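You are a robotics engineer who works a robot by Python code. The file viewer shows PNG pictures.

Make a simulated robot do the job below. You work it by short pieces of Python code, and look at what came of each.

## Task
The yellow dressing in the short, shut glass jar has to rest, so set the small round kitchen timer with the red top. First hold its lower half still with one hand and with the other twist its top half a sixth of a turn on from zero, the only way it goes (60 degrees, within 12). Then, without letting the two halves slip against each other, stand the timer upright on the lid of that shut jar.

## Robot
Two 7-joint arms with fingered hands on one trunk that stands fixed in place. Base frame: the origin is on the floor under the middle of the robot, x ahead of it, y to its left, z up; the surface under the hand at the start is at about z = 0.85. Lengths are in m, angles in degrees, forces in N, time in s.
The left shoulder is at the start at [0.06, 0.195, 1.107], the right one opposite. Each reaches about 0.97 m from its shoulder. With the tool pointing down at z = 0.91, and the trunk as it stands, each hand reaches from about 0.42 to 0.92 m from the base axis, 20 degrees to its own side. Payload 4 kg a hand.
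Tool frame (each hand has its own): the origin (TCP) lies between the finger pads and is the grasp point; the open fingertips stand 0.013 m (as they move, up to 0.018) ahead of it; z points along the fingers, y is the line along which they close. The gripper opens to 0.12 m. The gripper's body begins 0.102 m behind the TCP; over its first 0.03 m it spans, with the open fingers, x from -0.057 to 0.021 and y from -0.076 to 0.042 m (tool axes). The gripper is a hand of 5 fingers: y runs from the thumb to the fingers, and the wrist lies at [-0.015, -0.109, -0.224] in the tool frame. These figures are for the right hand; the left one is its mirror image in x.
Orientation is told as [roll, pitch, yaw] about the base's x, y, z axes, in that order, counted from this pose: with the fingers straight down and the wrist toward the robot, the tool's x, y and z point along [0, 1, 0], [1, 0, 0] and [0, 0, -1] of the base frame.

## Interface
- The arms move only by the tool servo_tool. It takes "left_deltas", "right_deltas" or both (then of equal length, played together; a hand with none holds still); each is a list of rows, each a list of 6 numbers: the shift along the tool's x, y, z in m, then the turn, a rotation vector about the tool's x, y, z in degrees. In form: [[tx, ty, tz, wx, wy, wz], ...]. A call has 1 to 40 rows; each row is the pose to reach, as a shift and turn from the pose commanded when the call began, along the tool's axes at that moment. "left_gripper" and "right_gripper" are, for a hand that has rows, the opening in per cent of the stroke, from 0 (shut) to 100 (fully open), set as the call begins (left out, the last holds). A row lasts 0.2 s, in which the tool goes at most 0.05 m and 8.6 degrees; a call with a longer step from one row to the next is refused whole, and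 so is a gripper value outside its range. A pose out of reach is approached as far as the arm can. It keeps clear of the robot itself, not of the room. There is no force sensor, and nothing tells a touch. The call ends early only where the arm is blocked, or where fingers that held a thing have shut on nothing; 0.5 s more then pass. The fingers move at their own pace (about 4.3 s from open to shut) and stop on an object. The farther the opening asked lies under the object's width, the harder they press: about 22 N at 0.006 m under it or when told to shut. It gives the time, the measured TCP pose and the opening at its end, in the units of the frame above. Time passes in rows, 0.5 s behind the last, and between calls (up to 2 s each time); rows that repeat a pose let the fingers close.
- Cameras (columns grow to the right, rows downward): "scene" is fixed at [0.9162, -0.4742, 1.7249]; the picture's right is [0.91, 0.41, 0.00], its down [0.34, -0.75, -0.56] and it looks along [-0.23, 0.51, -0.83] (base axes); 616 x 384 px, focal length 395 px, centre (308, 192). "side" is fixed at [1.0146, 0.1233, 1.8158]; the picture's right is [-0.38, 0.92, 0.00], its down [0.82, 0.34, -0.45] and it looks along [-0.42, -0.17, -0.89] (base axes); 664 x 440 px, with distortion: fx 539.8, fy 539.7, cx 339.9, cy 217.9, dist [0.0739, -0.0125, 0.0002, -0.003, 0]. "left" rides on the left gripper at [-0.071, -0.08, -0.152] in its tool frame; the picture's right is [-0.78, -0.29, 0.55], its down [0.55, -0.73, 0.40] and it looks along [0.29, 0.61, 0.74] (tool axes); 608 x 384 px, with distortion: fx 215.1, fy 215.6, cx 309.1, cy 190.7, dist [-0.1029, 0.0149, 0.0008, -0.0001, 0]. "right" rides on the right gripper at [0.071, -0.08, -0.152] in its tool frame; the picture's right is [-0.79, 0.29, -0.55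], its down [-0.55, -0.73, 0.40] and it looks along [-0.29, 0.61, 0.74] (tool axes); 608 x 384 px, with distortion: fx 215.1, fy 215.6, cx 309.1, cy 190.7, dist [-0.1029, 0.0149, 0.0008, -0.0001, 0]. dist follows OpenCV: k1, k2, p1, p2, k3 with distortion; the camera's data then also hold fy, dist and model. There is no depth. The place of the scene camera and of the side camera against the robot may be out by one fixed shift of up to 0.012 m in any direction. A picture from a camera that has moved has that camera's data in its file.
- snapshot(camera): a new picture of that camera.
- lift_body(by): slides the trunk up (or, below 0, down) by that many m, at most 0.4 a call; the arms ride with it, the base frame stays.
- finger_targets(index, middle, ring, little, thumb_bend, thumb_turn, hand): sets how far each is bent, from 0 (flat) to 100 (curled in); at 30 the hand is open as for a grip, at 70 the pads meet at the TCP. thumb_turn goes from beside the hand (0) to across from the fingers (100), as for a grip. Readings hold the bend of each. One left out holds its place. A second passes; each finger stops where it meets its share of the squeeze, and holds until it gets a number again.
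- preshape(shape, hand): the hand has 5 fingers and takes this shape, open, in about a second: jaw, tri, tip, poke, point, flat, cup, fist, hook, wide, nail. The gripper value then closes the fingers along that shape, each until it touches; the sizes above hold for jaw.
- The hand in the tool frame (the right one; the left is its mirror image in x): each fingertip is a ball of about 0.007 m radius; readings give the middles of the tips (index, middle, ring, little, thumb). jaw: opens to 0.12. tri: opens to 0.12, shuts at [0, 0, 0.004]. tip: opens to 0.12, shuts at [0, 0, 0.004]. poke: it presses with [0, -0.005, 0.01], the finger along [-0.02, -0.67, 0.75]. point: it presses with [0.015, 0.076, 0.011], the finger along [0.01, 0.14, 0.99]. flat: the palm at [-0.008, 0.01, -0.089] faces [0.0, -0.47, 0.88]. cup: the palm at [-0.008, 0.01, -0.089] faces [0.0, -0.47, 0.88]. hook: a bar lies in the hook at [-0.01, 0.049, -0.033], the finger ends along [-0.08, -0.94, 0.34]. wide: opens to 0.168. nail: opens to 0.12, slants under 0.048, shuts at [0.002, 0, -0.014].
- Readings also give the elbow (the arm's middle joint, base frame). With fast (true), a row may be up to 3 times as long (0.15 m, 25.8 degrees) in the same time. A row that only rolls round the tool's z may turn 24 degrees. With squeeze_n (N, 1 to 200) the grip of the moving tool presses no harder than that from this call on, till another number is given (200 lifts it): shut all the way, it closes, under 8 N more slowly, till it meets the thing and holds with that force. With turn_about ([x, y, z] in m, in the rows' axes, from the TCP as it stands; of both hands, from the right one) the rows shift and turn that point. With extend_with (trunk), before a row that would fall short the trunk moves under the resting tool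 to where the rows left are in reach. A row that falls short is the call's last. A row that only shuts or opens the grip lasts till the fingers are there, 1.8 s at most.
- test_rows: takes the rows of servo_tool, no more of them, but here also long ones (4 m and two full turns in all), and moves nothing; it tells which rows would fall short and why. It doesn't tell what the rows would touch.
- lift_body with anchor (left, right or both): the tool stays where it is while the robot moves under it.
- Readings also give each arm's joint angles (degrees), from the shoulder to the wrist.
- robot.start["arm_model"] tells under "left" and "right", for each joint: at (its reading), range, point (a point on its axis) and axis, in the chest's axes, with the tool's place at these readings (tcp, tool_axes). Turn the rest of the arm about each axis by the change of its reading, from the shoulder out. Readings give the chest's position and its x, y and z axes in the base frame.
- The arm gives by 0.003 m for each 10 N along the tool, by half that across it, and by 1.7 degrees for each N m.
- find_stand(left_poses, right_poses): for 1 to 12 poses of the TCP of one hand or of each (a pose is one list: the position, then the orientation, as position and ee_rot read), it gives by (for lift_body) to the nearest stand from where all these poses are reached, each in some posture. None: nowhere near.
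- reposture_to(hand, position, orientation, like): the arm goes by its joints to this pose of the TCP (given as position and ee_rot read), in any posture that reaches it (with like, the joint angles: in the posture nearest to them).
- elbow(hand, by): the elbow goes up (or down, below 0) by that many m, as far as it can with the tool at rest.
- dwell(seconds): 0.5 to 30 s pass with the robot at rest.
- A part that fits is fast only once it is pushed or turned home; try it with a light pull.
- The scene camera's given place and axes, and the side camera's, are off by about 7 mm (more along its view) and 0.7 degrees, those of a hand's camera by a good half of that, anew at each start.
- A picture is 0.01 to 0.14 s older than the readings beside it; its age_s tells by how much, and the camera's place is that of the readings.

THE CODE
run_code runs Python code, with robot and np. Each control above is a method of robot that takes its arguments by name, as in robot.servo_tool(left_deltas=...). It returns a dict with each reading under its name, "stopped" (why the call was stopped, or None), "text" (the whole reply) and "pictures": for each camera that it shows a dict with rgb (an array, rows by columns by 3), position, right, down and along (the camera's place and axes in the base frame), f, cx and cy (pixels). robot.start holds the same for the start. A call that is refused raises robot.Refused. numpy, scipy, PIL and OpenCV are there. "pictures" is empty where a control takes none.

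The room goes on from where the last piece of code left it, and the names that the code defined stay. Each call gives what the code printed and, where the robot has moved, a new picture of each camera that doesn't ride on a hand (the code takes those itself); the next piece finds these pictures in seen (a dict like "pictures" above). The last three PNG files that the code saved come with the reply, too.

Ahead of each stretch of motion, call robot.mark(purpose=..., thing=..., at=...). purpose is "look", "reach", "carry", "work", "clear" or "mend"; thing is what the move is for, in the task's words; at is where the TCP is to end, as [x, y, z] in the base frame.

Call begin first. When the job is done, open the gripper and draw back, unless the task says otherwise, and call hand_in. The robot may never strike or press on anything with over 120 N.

Request:
begin()

```text
The code runs in /workdir/runs/start0.
t: 0.0
left_position: [0.5641, 0.1287, 1.1808]
left_ee_rot: [0.0, 0.1, 0.0]
left_width: 0.1197
left_shape: jaw
left_bend: [30.0, 30.0, 30.0, 30.0, 30.0, 97.0]
left_fingertips: [[-0.0062, 0.0677, 0.0047], [0.0108, 0.0672, 0.0053], [0.0289, 0.0684, 0.0012], [0.0423, 0.069, -0.0185], [0.0, -0.0679, 0.0021]]
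left_joint angles: [-10.5, 4.5, 17.0, 112.8, -48.8, 45.7, 50.4]
left_elbow: [0.1236, 0.2952, 1.4395]
right_position: [0.5596, -0.3429, 1.1843]
right_ee_rot: [0.0, 0.1, 0.1]
right_width: 0.1196
right_shape: jaw
right_bend: [30.0, 30.0, 30.0, 30.0, 30.0, 97.0]
right_fingertips: [[0.0062, 0.0669, 0.005], [-0.0109, 0.0665, 0.0053], [-0.028, 0.068, -0.0007], [-0.0436, 0.0683, -0.018], [-0.0003, -0.067, 0.0016]]
right_joint angles: [-1.0, -1.5, 0.4, 104.0, -25.5, 41.9, 8.3]
right_elbow: [0.0911, -0.3137, 1.4399]
trunk travel left (down, up): [-0.529, 0.061]
chest position: [0.0022, -0.0014, 1.1057]
chest axes: [[1.0, 0.0, -0.0014], [0.0, 1.0, 0.0004], [0.0014, -0.0004, 1.0]]
at 0 s; pictures: scene, side
```

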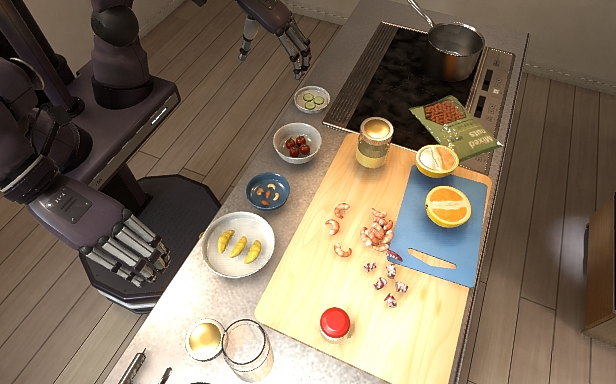

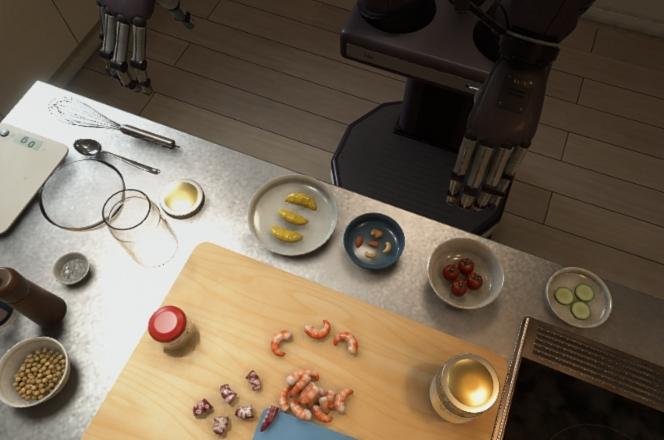

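```python
from PIL import Image
import cv2, json
S=robot.start
print(S.keys())
for k,p in S['pictures'].items():
    print(k,{a:b for a,b in p.items() if a!='rgb'})
print(S['arm_model'])
def crop(p,box,s,name):
    im=Image.fromarray(np.array(p['rgb'],dtype=np.uint8)).crop(box)
    im=im.resize((im.width*s,im.height*s),Image.BICUBIC); im.save(name); return im
sc=S['pictures']['scene']; sd=S['pictures']['side']
a=crop(sc,(305,295,365,355),10,'a.png'); b=crop(sd,(140,295,210,365),10,'b.png')
crop(sc,(0,0,616,384),2,'c.png')
```

```text
dict_keys(['stopped', 'text', 't', 'left_position', 'left_ee_rot', 'left_width', 'left_shape', 'left_bend', 'left_fingertips', 'left_joint angles', 'left_elbow', 'right_position', 'right_ee_rot', 'right_width', 'right_shape', 'right_bend', 'right_fingertips', 'right_joint angles', 'right_elbow', 'trunk travel left (down, up)', 'chest position', 'chest axes', 'pictures', 'arm_model'])
scene {'position': array([ 0.9162, -0.4742,  1.7249]), 'right': array([0.9132, 0.4075, 0.    ]), 'down': array([ 0.3368, -0.7548, -0.563 ]), 'along': array([-0.2294,  0.5141, -0.8265]), 'f': 394.6, 'cx': 308.0, 'cy': 192.0, 'age_s': 0.054}
right {'position': array([ 0.4804, -0.2713,  1.3367]), 'right': array([ 0.2918, -0.7849,  0.5467]), 'down': array([-0.7353, -0.5496, -0.3966]), 'along': array([ 0.6117, -0.2863, -0.7374]), 'f': 215.1, 'cx': 309.1, 'cy': 190.7, 'fy': 215.6, 'dist': array([-1.029e-01,  1.490e-02,  8.000e-04, -1.000e-04,  0.000e+00]), 'model': 'radial', 'age_s': 0.025}
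left {'position': array([0.4837, 0.0584, 1.3317]), 'right': array([-0.2931, -0.7846, -0.5463]), 'down': array([-0.7361,  0.5499, -0.3948]), 'along': array([ 0.6102,  0.2864, -0.7387]), 'f': 215.1, 'cx': 309.1, 'cy': 190.7, 'fy': 215.6, 'dist': array([-1.029e-01,  1.490e-02,  8.000e-04, -1.000e-04,  0.000e+00]), 'model': 'radial', 'age_s': 0.021}
side {'position': array([1.0146, 0.1233, 1.8158]), 'right': array([-0.3827,  0.9239,  0.    ]), 'down': array([ 0.8247,  0.3416, -0.4507]), 'along': array([-0.4164, -0.1725, -0.8927]), 'f': 539.8, 'cx': 339.9, 'cy': 217.9, 'fy': 539.7, 'dist': array([ 0.0739, -0.0125,  0.0002, -0.003 ,  0.    ]), 'model': 'radial', 'age_s': 0.084}
{'left': {'at': [-10.53, 4.52, 17.04, 112.76, -48.79, 45.68, 50.4], 'range': [[-129.0, 129.0], [-84.0, 118.0], [-147.0, 147.0], [2.0, 147.0], [-164.0, 164.0], [-115.0, 115.0], [-172.0, 172.0]], 'point': [[0.0587, 0.138, -0.1558], [0.0585, 0.1951, 0.0003], [0.0666, 0.2298, 0.0998], [0.1186, 0.2935, 0.3353], [0.223, 0.2358, 0.3374], [0.4517, 0.1446, 0.2997], [0.494, 0.1446, 0.2438]], 'axis': [[-0.0013, 0.3433, 0.9393], [0.1831, 0.9234, -0.3372], [-0.0762, -0.3287, -0.9414], [0.4623, 0.8249, -0.3254], [-0.7852, 0.5513, 0.2821], [0.6146, 0.6376, 0.4645], [-0.6031, 0.0002, 0.7977]], 'slides': [False, False, False, False, False, False, False], 'tcp': [0.5607, 0.1295, 0.0762], 'tool_axes': [[0.0, 1.0, -0.0003], [1.0, 0.0, 0.0016], [0.0016, -0.0003, -1.0]]}, 'right': {'at': [-1.02, -1.49, 0.38, 104.04, -25.55, 41.94, 8.32], 'range': [[-129.0, 129.0], [-84.0, 118.0], [-147.0, 147.0], [2.0, 147.0], [-164.0, 164.0], [-115.0, 115.0], [-172.0, 172.0]], 'point': [[0.0587, -0.1373, -0.1557], [0.0585, -0.1942, 0.0004], [0.0556, -0.2305, 0.0997], [0.0865, -0.3145, 0.3325], [0.2051, -0.316, 0.3451], [0.4474, -0.3569, 0.304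], [0.4896, -0.3569, 0.2482]], 'axis': [[0.0013, 0.3426, -0.9395], [-0.0182, 0.9394, 0.3425], [-0.0273, -0.3429, 0.939], [-0.0248, 0.9393, 0.3423], [0.9761, 0.0967, -0.1946], [-0.1155, 0.9894, -0.0877], [0.6031, -0.0003, -0.7977]], 'slides': [False, False, False, False, False, False, False], 'tcp': [0.5564, -0.342, 0.0805], 'tool_axes': [[0.0, 1.0, -0.0004], [1.0, 0.0, 0.0016], [0.0016, -0.0004, -1.0]]}}
at 0 s; pictures: a.png, b.png, c.png
```

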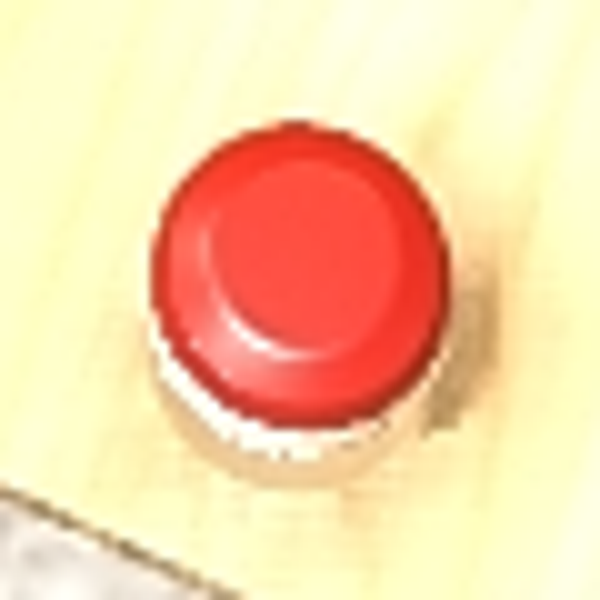

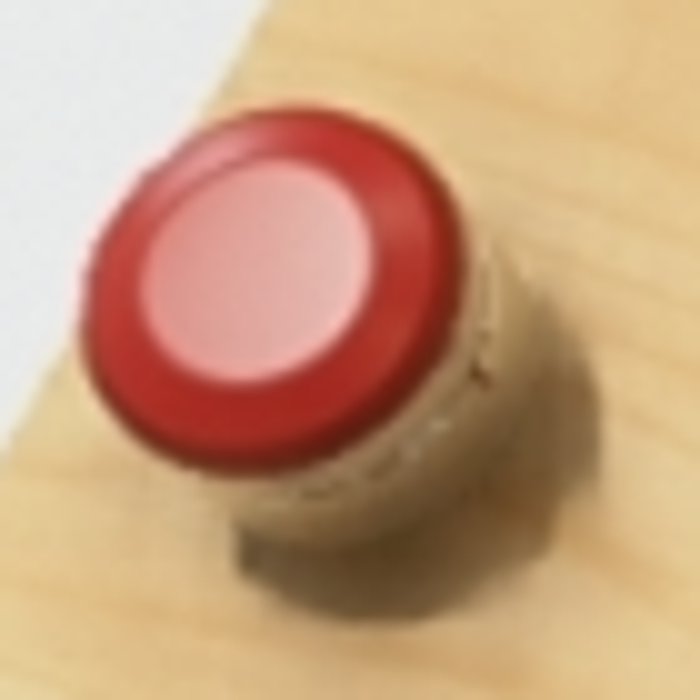

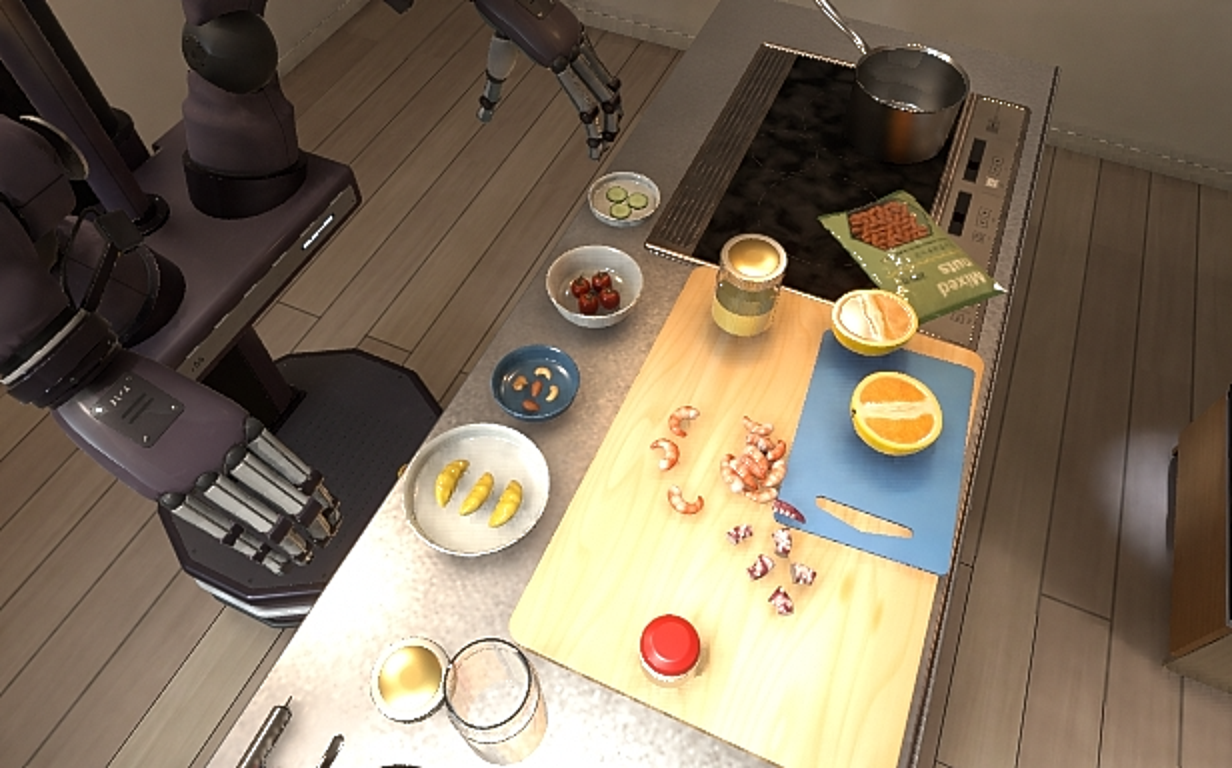

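```python
def K(p): return np.array([[p['f'],0,p['cx']],[0,p.get('fy',p['f']),p['cy']],[0,0,1.]])
def D(p): return np.array(p.get('dist',np.zeros(5)),float)
def Rc(p): return np.array([p['right'],p['down'],p['along']],float)
def ray(p,uv):
    x=cv2.undistortPointsIter(np.array([[uv]],float),K(p),D(p),None,None,(cv2.TERM_CRITERIA_COUNT|cv2.TERM_CRITERIA_EPS,100,1e-9))[0,0]
    d=Rc(p).T@np.array([x[0],x[1],1.]); return np.array(p['position'],float),d/np.linalg.norm(d)
def proj(p,X):
    X=np.atleast_2d(np.array(X,float)); Xc=(X-np.array(p['position']))@Rc(p).T
    return cv2.projectPoints(Xc,np.zeros(3),np.zeros(3),K(p),D(p))[0][:,0]
def onz(p,uv,z):
    o,d=ray(p,uv); return o+d*(z-o[2])/d[2]
def tri(*obs):
    A=np.zeros((3,3));b=np.zeros(3);rs=[]
    for p,uv in obs:
        o,d=ray(p,uv);M=np.eye(3)-np.outer(d,d);A+=M;b+=M@o;rs.append((o,M))
    X=np.linalg.solve(A,b); return X,[round(float(np.linalg.norm(M@(X-o))),4) for o,M in rs]
np.set_printoptions(precision=4,suppress=True)
print('timer top',tri((sc,(305+30.7-.5,295+26-.5)),(sd,(140+25.7-.5,295+27-.5))))
print('jar lid',tri((sc,(376.5,128.5)),(sd,(470,383))))
print('open lid',tri((sc,(205,339)),(sd,(181,198))))
print('glass rim',tri((sc,(243.5,342)),(sd,(126.5,209))))
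print('shrimp',tri((sc,(342,251)),(sd,(279,342))))
print('plate mid',tri((sc,(238.5,247)),(sd,(293,217))))
crop(S['pictures']['right'],(0,0,608,384),2,'a.png');crop(S['pictures']['left'],(0,0,608,384),2,'b.png');crop(sd,(0,0,664,440),2,'c.png')
```

```text
timer top (array([ 0.8804, -0.2416,  0.9279]), [0.0091, 0.0091])
jar lid (array([0.7948, 0.2494, 0.9684]), [0.0072, 0.0072])
open lid (array([ 0.6419, -0.3703,  0.8658]), [0.009, 0.009])
glass rim (array([ 0.7522, -0.3653,  1.0126]), [0.0074, 0.0074])
shrimp (array([ 0.8299, -0.0646,  0.8669]), [0.0083, 0.0083])
plate mid (array([ 0.5921, -0.1505,  0.8522]), [0.0065, 0.0065])
at 0 s; pictures: a.png, b.png, c.png
```

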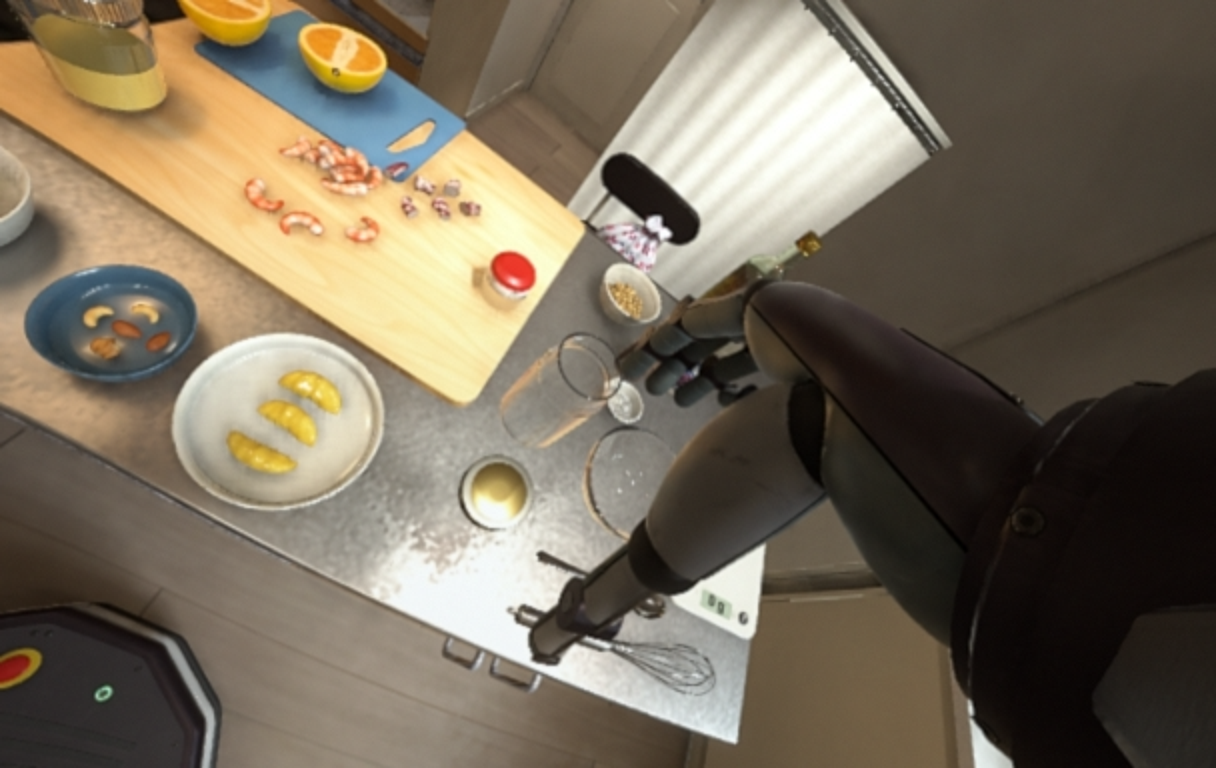

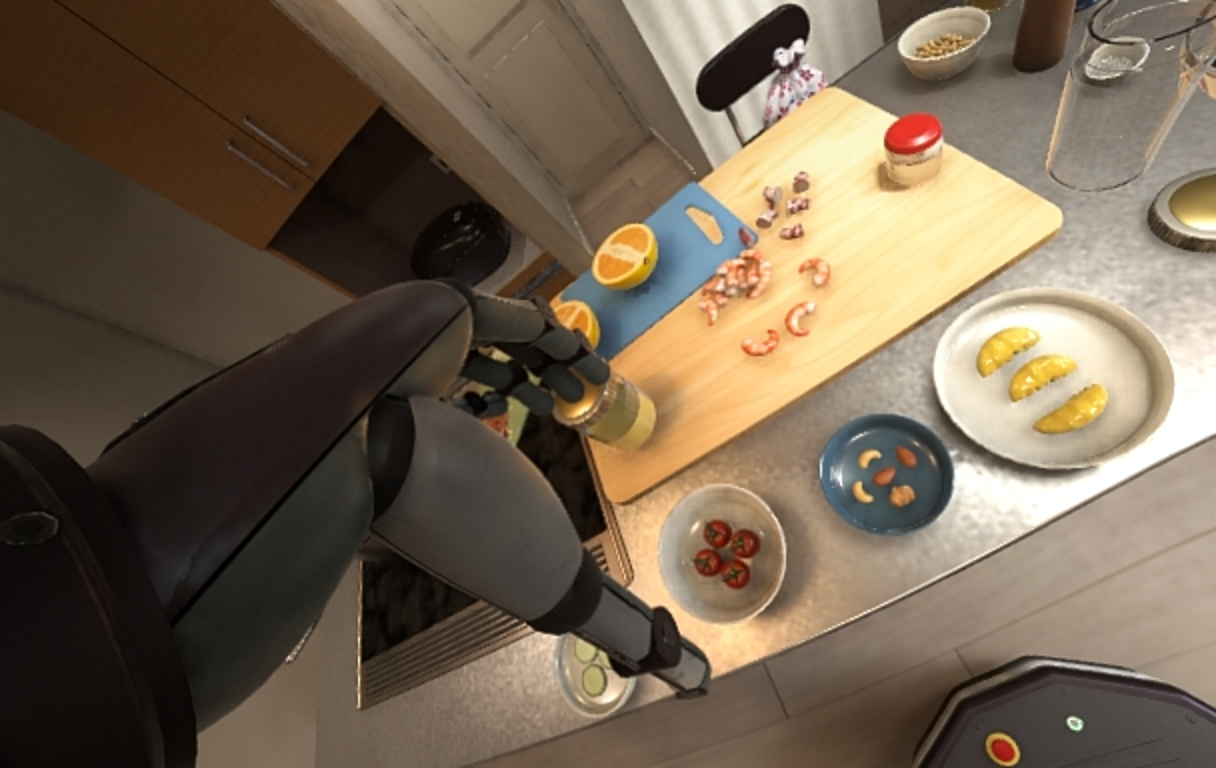

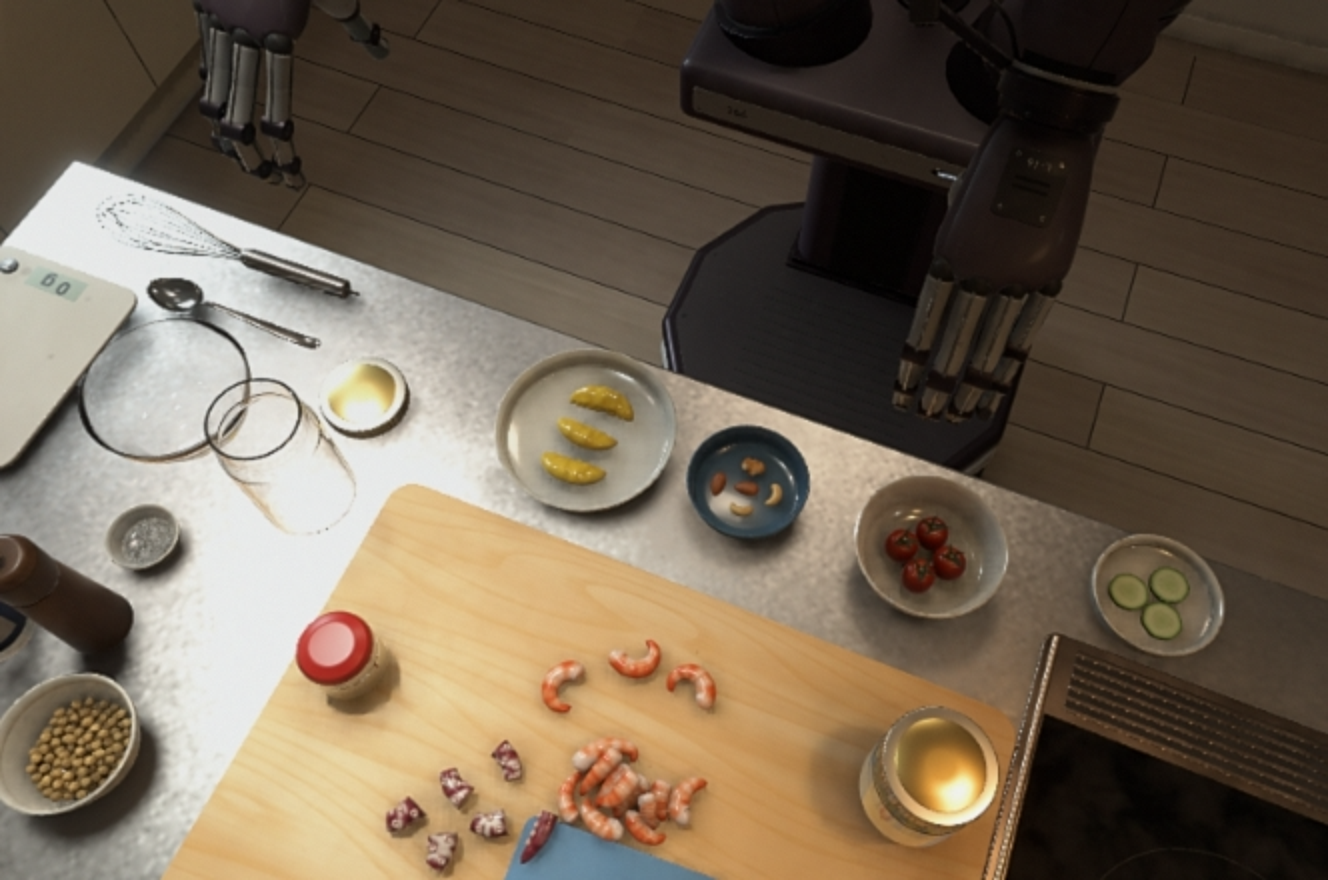

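```python
def snap(c,n=1):
    ps=[robot.snapshot(camera=c) for i in range(n)]
    p=dict(ps[-1]['pictures'][c]); p['rgb']=np.mean([np.array(q['pictures'][c]['rgb'],float) for q in ps],0).round().astype(np.uint8); return p
r=robot.snapshot(camera='left'); print(r.keys()); print(r['text'])
P0={c:snap(c,4) for c in ['scene','side','left','right']}
crop(P0['left'],(430,45,485,100),14,'a.png');crop(P0['right'],(230,115,280,165),14,'b.png');crop(P0['side'],(140,295,210,365),12,'c.png')
```

```text
dict_keys(['stopped', 'text', 'taken', 'pictures'])
taken
at 0 s; pictures: a.png, b.png, c.png
```

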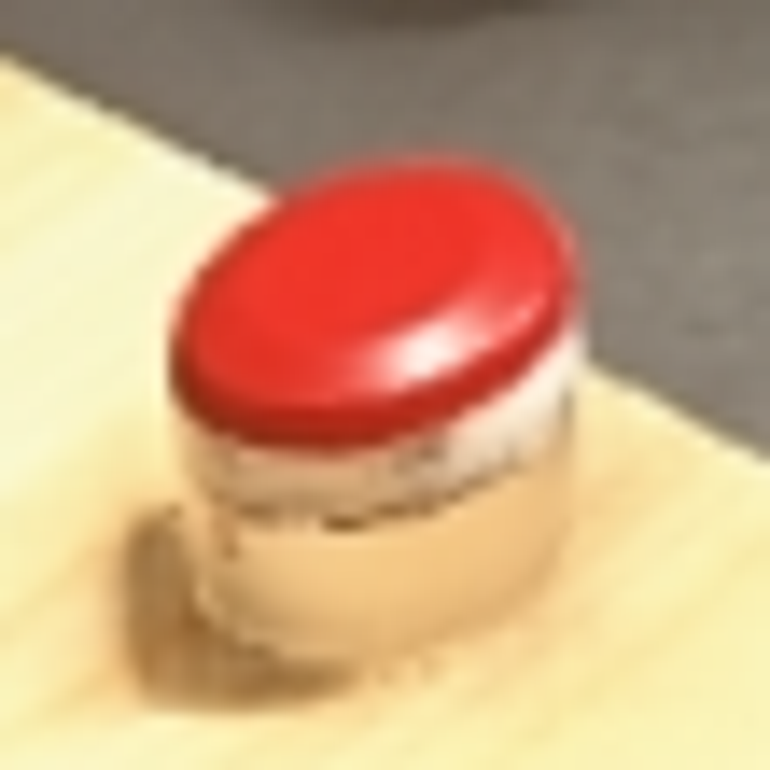

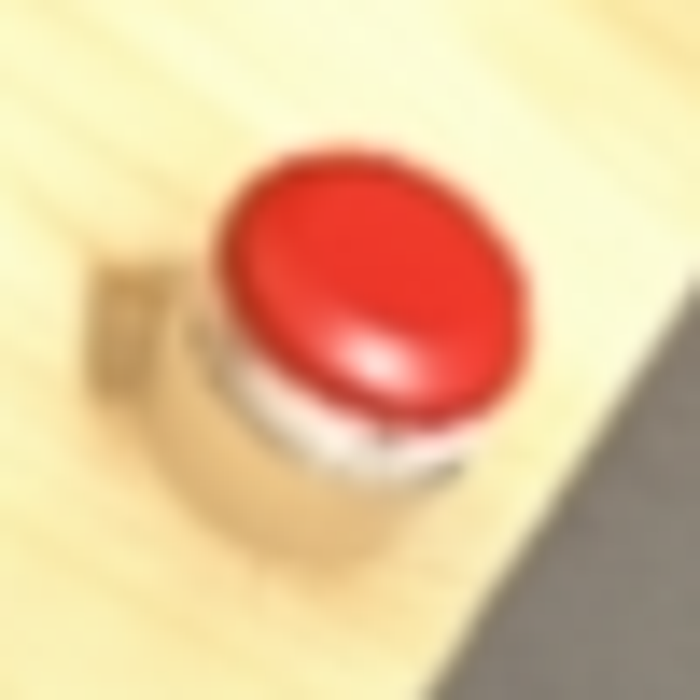

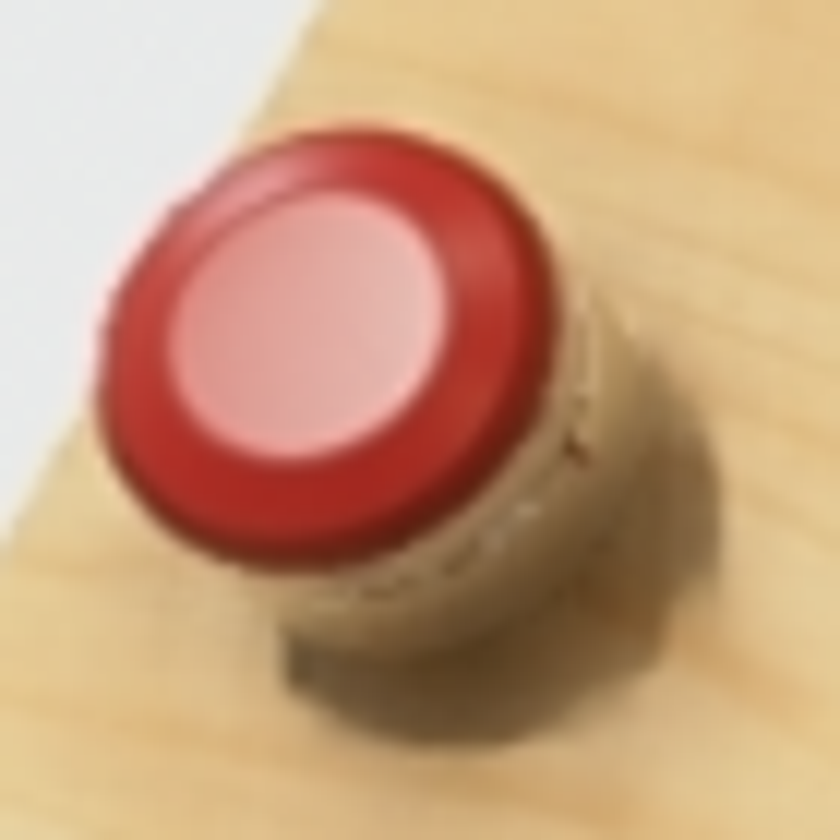

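```python
from PIL import ImageDraw
def gcrop(p,box,s,name=None,step=10,pts=None):
    im=Image.fromarray(np.array(p['rgb'],dtype=np.uint8)).crop(box)
    im=im.resize((im.width*s,im.height*s),Image.BICUBIC); d=ImageDraw.Draw(im)
    if step:
        for u in range((box[0]//step+1)*step,box[2],step):
            x=(u-box[0]+.5)*s; d.text((x-8,0),str(u),fill=(0,255,255))
            for v in range((box[1]//step+1)*step,box[3],step):
                y=(v-box[1]+.5)*s; d.ellipse((x-1,y-1,x+1,y+1),fill=(0,160,255))
        for v in range((box[1]//step+1)*step,box[3],step):
            d.text((0,(v-box[1]+.5)*s-5),str(v),fill=(0,255,255))
    if pts is not None:
        for u,v in pts:
            x=(u-box[0]+.5)*s;y=(v-box[1]+.5)*s; d.ellipse((x-1.5,y-1.5,x+1.5,y+1.5),fill=(0,255,0))
    if name: im.save(name)
    return im
# rough matches from the 2x pictures (2x pixel coords)
M2={'timer':dict(scene=(671.4,642),side=(331.4,644.2),left=(912,129.5),right=(1027.5-514,267)),
'lid':dict(scene=(410,679),side=(362,396),right=(496,492)),
'pick1':dict(scene=(451,481),side=(602,401),left=(1073,410),right=(260,454)),
'pick2':dict(scene=(478,494),side=(587,434),left=(1041,375),right=(289,421)),
'pick3':dict(scene=(507,503),side=(573,468),left=(1006,348),right=(311,390)),
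'oct1':dict(scene=(740,534),side=(507,761),left=(792,232),right=(409,207)),
'oct2':dict(scene=(761,567),side=(456,787),left=(798,205),right=(442,208)),
'oct3':dict(scene=(781,601),side=(405,817),left=(801,182),right=(471,209)),
'oct4':dict(scene=(803,574),side=(442,850),left=(772,196),right=(452,188)),
'oct5':dict(scene=(782,542),side=(490,824),left=(767,218),right=(425,186)),
'alm1':dict(scene=(531,406),side=(718,484),left=(906,457),right=(159,341)),
'alm2':dict(scene=(536,388),side=(746,488),left=(884,476),right=(126,329)),
'wal':dict(scene=(520,382),side=(753,466),left=(902,495),right=(105,348)),
'jar':dict(scene=(753,257),side=(940,767)),
'corner':dict(scene=(511,632),side=(404,485),left=(1062,217),right=(464,404)),
}
for k,m in M2.items():
    print(k,tri(*[(P0[c],np.array(uv)/2-.5) for c,uv in m.items()]), tri(*[(P0[c],np.array(uv)/2-.5) for c,uv in m.items() if c in('left','right')])[0] if 'left' in m else '')
from scipy.spatial.transform import Rotation as Rot
R0=np.array([[0,1,0],[1,0,0],[0,0,-1.]]).T
def Rof(e): return Rot.from_euler('xyz',e,degrees=True).as_matrix()@R0
def eof(R): return Rot.from_matrix(R@R0.T).as_euler('xyz',degrees=True)
def tips(r,h): return np.array(r[h+'_position'])+np.array(r[h+'_fingertips'])@Rof(r[h+'_ee_rot']).T
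T=np.vstack([tips(S,'left'),tips(S,'right')])
def hcat(ims,name):
    o=Image.new('RGB',(sum(i.width for i in ims),max(i.height for i in ims)));x=0
    for i in ims:o.paste(i,(x,0));x+=i.width
    o.save(name)
hcat([gcrop(P0['scene'],(230,20,320,90),8,pts=proj(P0['scene'],T)),gcrop(P0['scene'],(100,220,190,300),8,pts=proj(P0['scene'],T))],'a.png')
hcat([gcrop(P0['side'],(90,0,205,105),7,pts=proj(P0['side'],T)),gcrop(P0['side'],(435,140,530,225),7,pts=proj(P0['side'],T))],'b.png')
hcat([gcrop(P0['left'],(210,130,370,360),4,step=20,pts=proj(P0['left'],T[:5])),gcrop(P0['right'],(245,130,405,360),4,step=20,pts=proj(P0['right'],T[5:]))],'c.png')
```

```text
timer (array([ 0.8798, -0.2408,  0.9237]), [0.0088, 0.0098, 0.0007, 0.0014]) [ 0.879  -0.2397  0.9238]
lid (array([ 0.6406, -0.3695,  0.8648]), [0.009, 0.0098, 0.0037]) 
pick1 (array([ 0.5555, -0.1498,  0.8576]), [0.0074, 0.005, 0.0041, 0.005]) [ 0.5578 -0.1499  0.8493]
pick2 (array([ 0.5947, -0.1507,  0.8578]), [0.0076, 0.0054, 0.0023, 0.0045]) [ 0.5968 -0.1513  0.8539]
pick3 (array([ 0.633 , -0.1471,  0.8578]), [0.008, 0.0063, 0.002, 0.0035]) [ 0.6349 -0.1474  0.8545]
oct1 (array([ 0.9051, -0.0769,  0.8707]), [0.0105, 0.0081, 0.0029, 0.0034]) [ 0.9139 -0.0765  0.8625]
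oct2 (array([ 0.9393, -0.1067,  0.8717]), [0.01, 0.0085, 0.0012, 0.0031]) [ 0.9458 -0.1077  0.8658]
oct3 (array([ 0.9737, -0.1343,  0.8704]), [0.0119, 0.0102, 0.0015, 0.0032]) [ 0.9811 -0.1356  0.8643]
oct4 (array([ 0.986 , -0.0938,  0.8702]), [0.0108, 0.0088, 0.0023, 0.0033]) [ 0.9953 -0.0942  0.8626]
oct5 (array([ 0.9539, -0.0672,  0.8715]), [0.0119, 0.009, 0.0032, 0.0048]) [ 0.9664 -0.0671  0.8609]
alm1 (array([ 0.5945, -0.01  ,  0.8544]), [0.0087, 0.005, 0.0036, 0.0065]) [ 0.5981 -0.0086  0.8464]
alm2 (array([0.5883, 0.0173, 0.8555]), [0.0091, 0.0052, 0.0036, 0.0062]) [0.5921 0.0194 0.8466]
wal (array([0.5648, 0.0149, 0.8574]), [0.0087, 0.0049, 0.003, 0.0065]) [0.5681 0.0162 0.8483]
jar (array([0.7945, 0.2486, 0.9702]), [0.0082, 0.0082]) 
corner (array([ 0.7121, -0.2845,  0.8633]), [0.0077, 0.0079, 0.0013, 0.0005]) [ 0.7131 -0.2848  0.8606]
at 0 s; pictures: a.png, b.png, c.png
```

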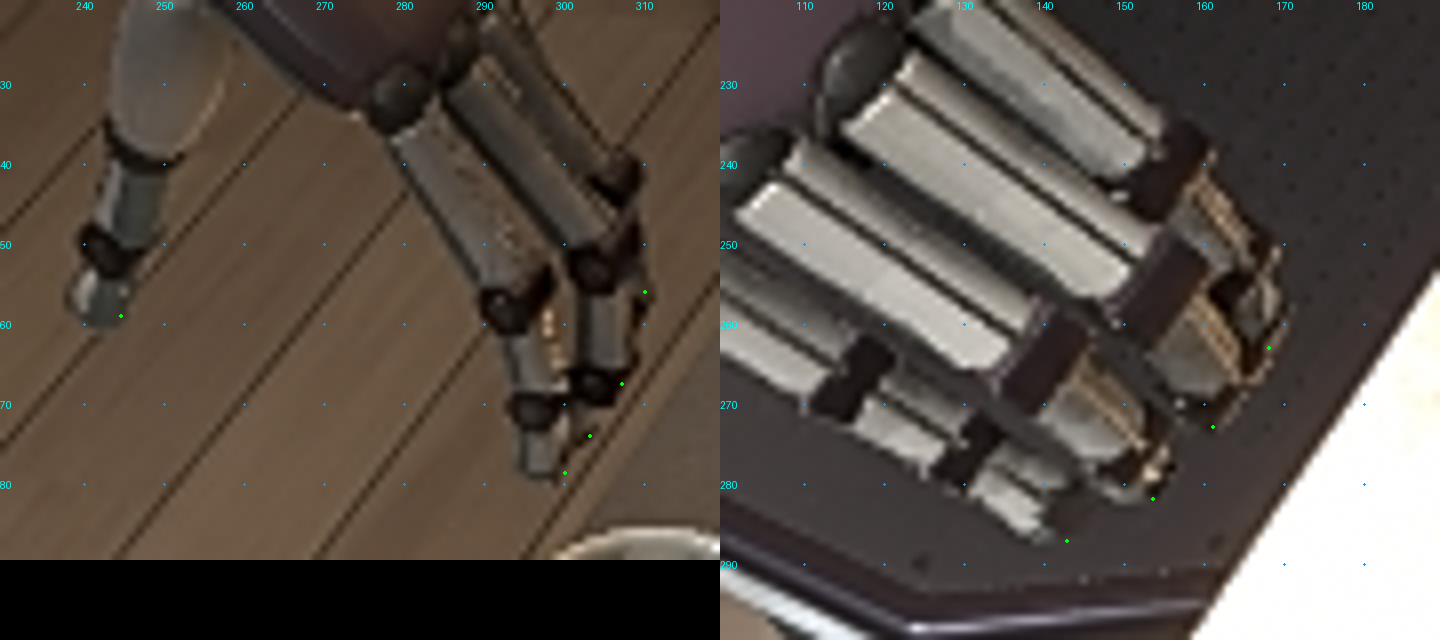

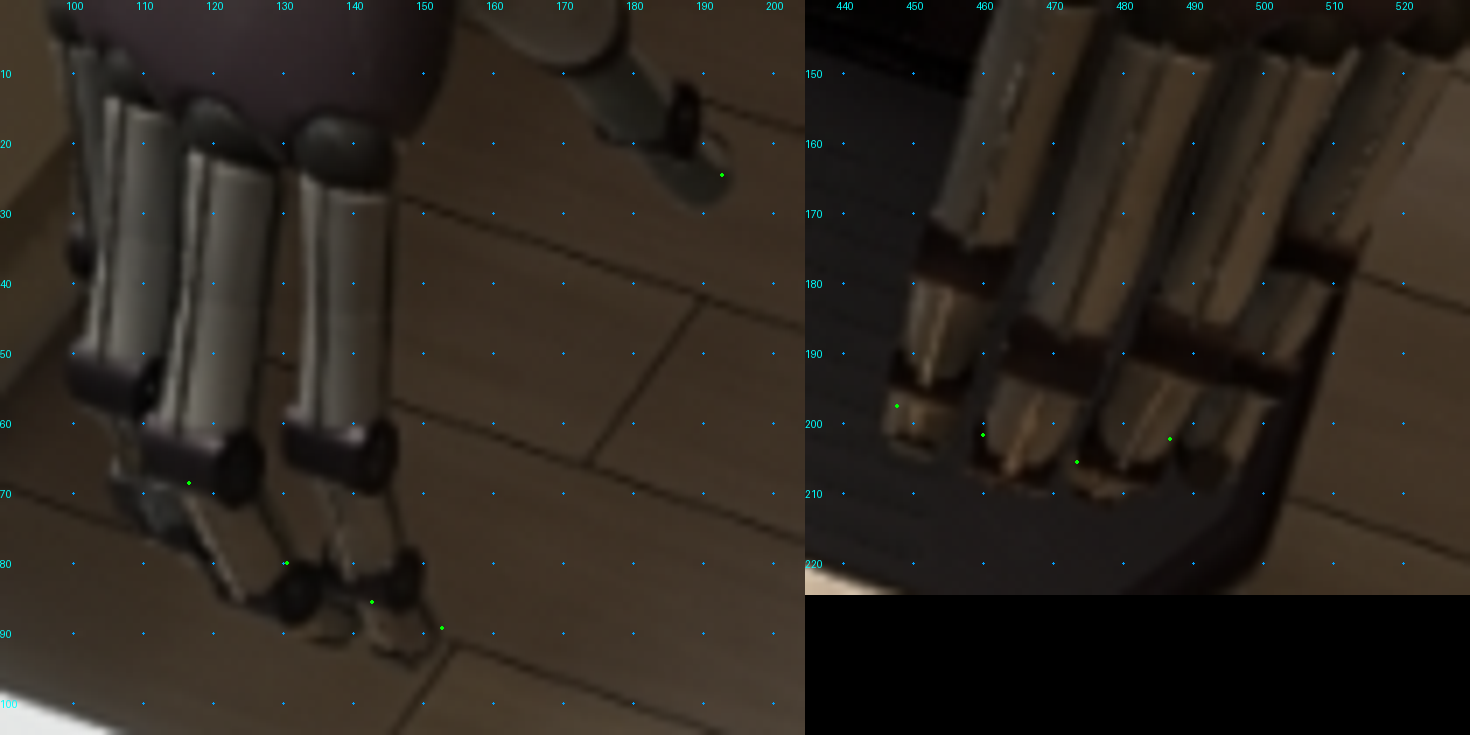

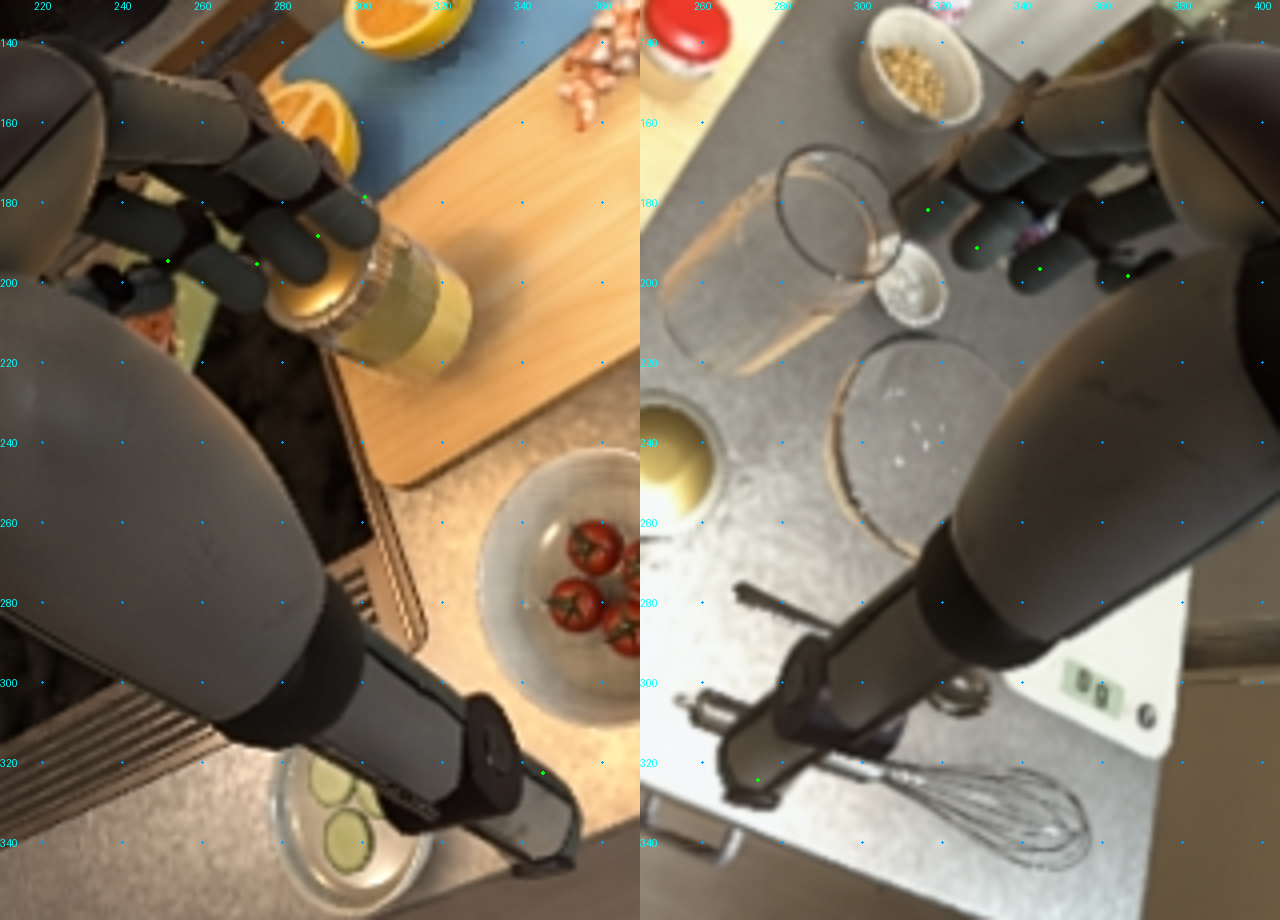

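```python
from scipy.optimize import least_squares
CAMS=['scene','side','left','right']
def corr(p,c6):
    q=dict(p);R=Rc(p); q['position']=np.array(p['position'])+R.T@c6[:3]
    R2=Rot.from_rotvec(c6[3:]).as_matrix().T@R; q['right'],q['down'],q['along']=R2; return q
TL=tips(S,'left');TR=tips(S,'right')
known=[('scene',P0['scene'],TL[4],(241.5,57.2),1),('scene',P0['scene'],TL[0],(297,76.7),1),('scene',P0['scene'],TR[3],(141,284),2),
('side',P0['side'],TR[4],(189.5,24.5),1.3),('side',P0['side'],TR[0],(147,90),1.3),('side',P0['side'],TR[1],(135.5,87),1.5),('side',P0['side'],TL[0],(450,200),1.3),
('left',P0['left'],TL[0],(298,185),1.5),('left',P0['left'],TL[1],(284.5,194),1.5),('left',P0['left'],TL[2],(269.5,201),1.5),('left',P0['left'],TL[4],(343.5,337),4),
('right',P0['right'],TR[0],(315.5,182),1.5),('right',P0['right'],TR[1],(328.5,190.5),1.5),('right',P0['right'],TR[2],(343,196.5),1.5),('right',P0['right'],TR[4],(275,320),4)]
free={k:[(c,P0[c],np.array(uv)/2-.5,0.7 if k!='corner' else 2) for c,uv in m.items()] for k,m in M2.items()}
for k,m in {'tomA':dict(scene=(581,286),side=(932,530),left=(736,574)),'tomB':dict(scene=(601,280),side=(950,562),left=(708,563)),'tomC':dict(scene=(610,298),side=(918,576),left=(717,534)),'tomD':dict(scene=(588,303),side=(901,544),left=(745,544)),
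'orange':dict(scene=(896,410),left=(623,255),right=(343,53))}.items():
    free[k]=[(c,P0[c],np.array(uv)/2-.5,1.) for c,uv in m.items()]
def BA():
    keys=list(free)
    X0=np.array([tri(*[(p,uv) for c,p,uv,s in free[k]])[0] for k in keys])
    def res(x):
        C={c:x[6*i:6*i+6] for i,c in enumerate(CAMS)};X=x[24:].reshape(-1,3);r=[]
        for c in CAMS:
            sp,sr=(0.008,0.008) if c in('scene','side') else (0.003,0.005)
            r+=list(C[c][:3]/sp)+list(C[c][3:]/sr)
        for c,p,Xk,uv,s in known: r+=list((proj(corr(p,C[c]),Xk)[0]-uv)/s)
        for k,Xk in zip(keys,X):
            for c,p,uv,s in free[k]: r+=list((proj(corr(p,C[c]),Xk)[0]-uv)/s)
        return np.array(r)
    o=least_squares(res,np.r_[np.zeros(24),X0.ravel()],loss='soft_l1',x_scale=0.01)
    C={c:o.x[6*i:6*i+6] for i,c in enumerate(CAMS)}
    cov=np.linalg.inv(o.jac.T@o.jac);sg=np.sqrt(np.diag(cov))[24:].reshape(-1,3)
    print('rms',np.sqrt(np.mean(o.fun**2)),np.abs(o.fun).max());print(C)
    X=dict(zip(keys,o.x[24:].reshape(-1,3)))
    for k,s in zip(keys,sg):print(k,X[k],s)
    return C,X
C,X=BA()
Q0={c:corr(P0[c],C[c]) for c in CAMS}
```

```text
rms 0.49685657383518056 2.427366480378181
{'scene': array([ 0.0015,  0.0039, -0.0014,  0.    ,  0.0062, -0.0002]), 'side': array([ 0.0009, -0.0038,  0.0194,  0.0013, -0.0003,  0.0042]), 'left': array([ 0.0027, -0.0056,  0.0042,  0.0006,  0.003 ,  0.0027]), 'right': array([ 0.0009,  0.0006, -0.0059,  0.0008, -0.0005, -0.0011])}
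timer [ 0.8785 -0.2414  0.9267] [0.0017 0.0014 0.0026]
lid [ 0.6397 -0.3693  0.8616] [0.0019 0.0019 0.0038]
pick1 [ 0.5567 -0.1498  0.8588] [0.0015 0.0013 0.003 ]
pick2 [ 0.5956 -0.151   0.86  ] [0.0014 0.0013 0.0029]
pick3 [ 0.6335 -0.1472  0.8601] [0.0015 0.0013 0.003 ]
oct1 [ 0.903  -0.0786  0.875 ] [0.0018 0.0014 0.0029]
oct2 [ 0.9368 -0.1081  0.876 ] [0.0019 0.0014 0.0029]
oct3 [ 0.9712 -0.1355  0.8743] [0.0021 0.0015 0.0031]
oct4 [ 0.9829 -0.0957  0.8747] [0.0021 0.0014 0.0031]
oct5 [ 0.9513 -0.0691  0.8759] [0.002  0.0014 0.003 ]
alm1 [ 0.5959 -0.0114  0.8578] [0.0015 0.0013 0.003 ]
alm2 [0.5898 0.0156 0.8592] [0.0014 0.0014 0.0029]
wal [0.5665 0.0131 0.8605] [0.0014 0.0014 0.003 ]
jar [0.7982 0.2384 0.9821] [0.0019 0.0022 0.0042]
corner [ 0.712  -0.284   0.8652] [0.0026 0.0026 0.0053]
tomA [0.5712 0.1897 0.8728] [0.002  0.0022 0.0042]
tomB [0.5936 0.2135 0.8708] [0.0019 0.0023 0.0042]
tomC [0.6169 0.1912 0.8681] [0.0019 0.0022 0.0042]
tomD [0.5937 0.1678 0.8702] [0.0019 0.0021 0.0041]
orange [1.024  0.1271 0.9224] [0.0033 0.0028 0.0041]
at 0 s; pictures: none, as the robot has not moved
```

```python
def circ(c,r,z,n=36): a=np.linspace(0,2*np.pi,n,endpoint=False); return np.c_[c[0]+r*np.cos(a),c[1]+r*np.sin(a),np.full(n,z)]
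tc=np.array([0.8785,-0.2414])
pts=np.vstack([circ(tc,.021,.9267),circ(tc,.031,.913),circ(tc,.031,.897),circ(tc,.029,.867)])
hcat([gcrop(Q0['left'],(430,45,485,100),13,pts=proj(Q0['left'],pts)),gcrop(Q0['right'],(230,110,285,165),13,pts=proj(Q0['right'],pts))],'a.png')
hcat([gcrop(Q0['side'],(140,298,205,363),11,pts=proj(Q0['side'],pts)),gcrop(Q0['scene'],(310,300,360,350),14,pts=proj(Q0['scene'],pts))],'b.png')
jc=np.array([.7982,.2384]);pts=np.vstack([circ(jc,.041,.982),circ(jc,.043,.867)])
hcat([gcrop(Q0['side'],(420,340,510,430),6,pts=proj(Q0['side'],pts)),gcrop(Q0['scene'],(345,110,405,175),8,pts=proj(Q0['scene'],pts)),gcrop(Q0['left'],(268,165,338,235),7,pts=proj(Q0['left'],pts))],'c.png')
print(tri((Q0['scene'],(243.5,341.5)),(Q0['side'],(126,208.5)),(Q0['right'],(294,182.5))))
```

```text
(array([ 0.7494, -0.3639,  1.0074]), [0.0007, 0.0014, 0.0013])
at 0 s; pictures: a.png, b.png, c.png
```

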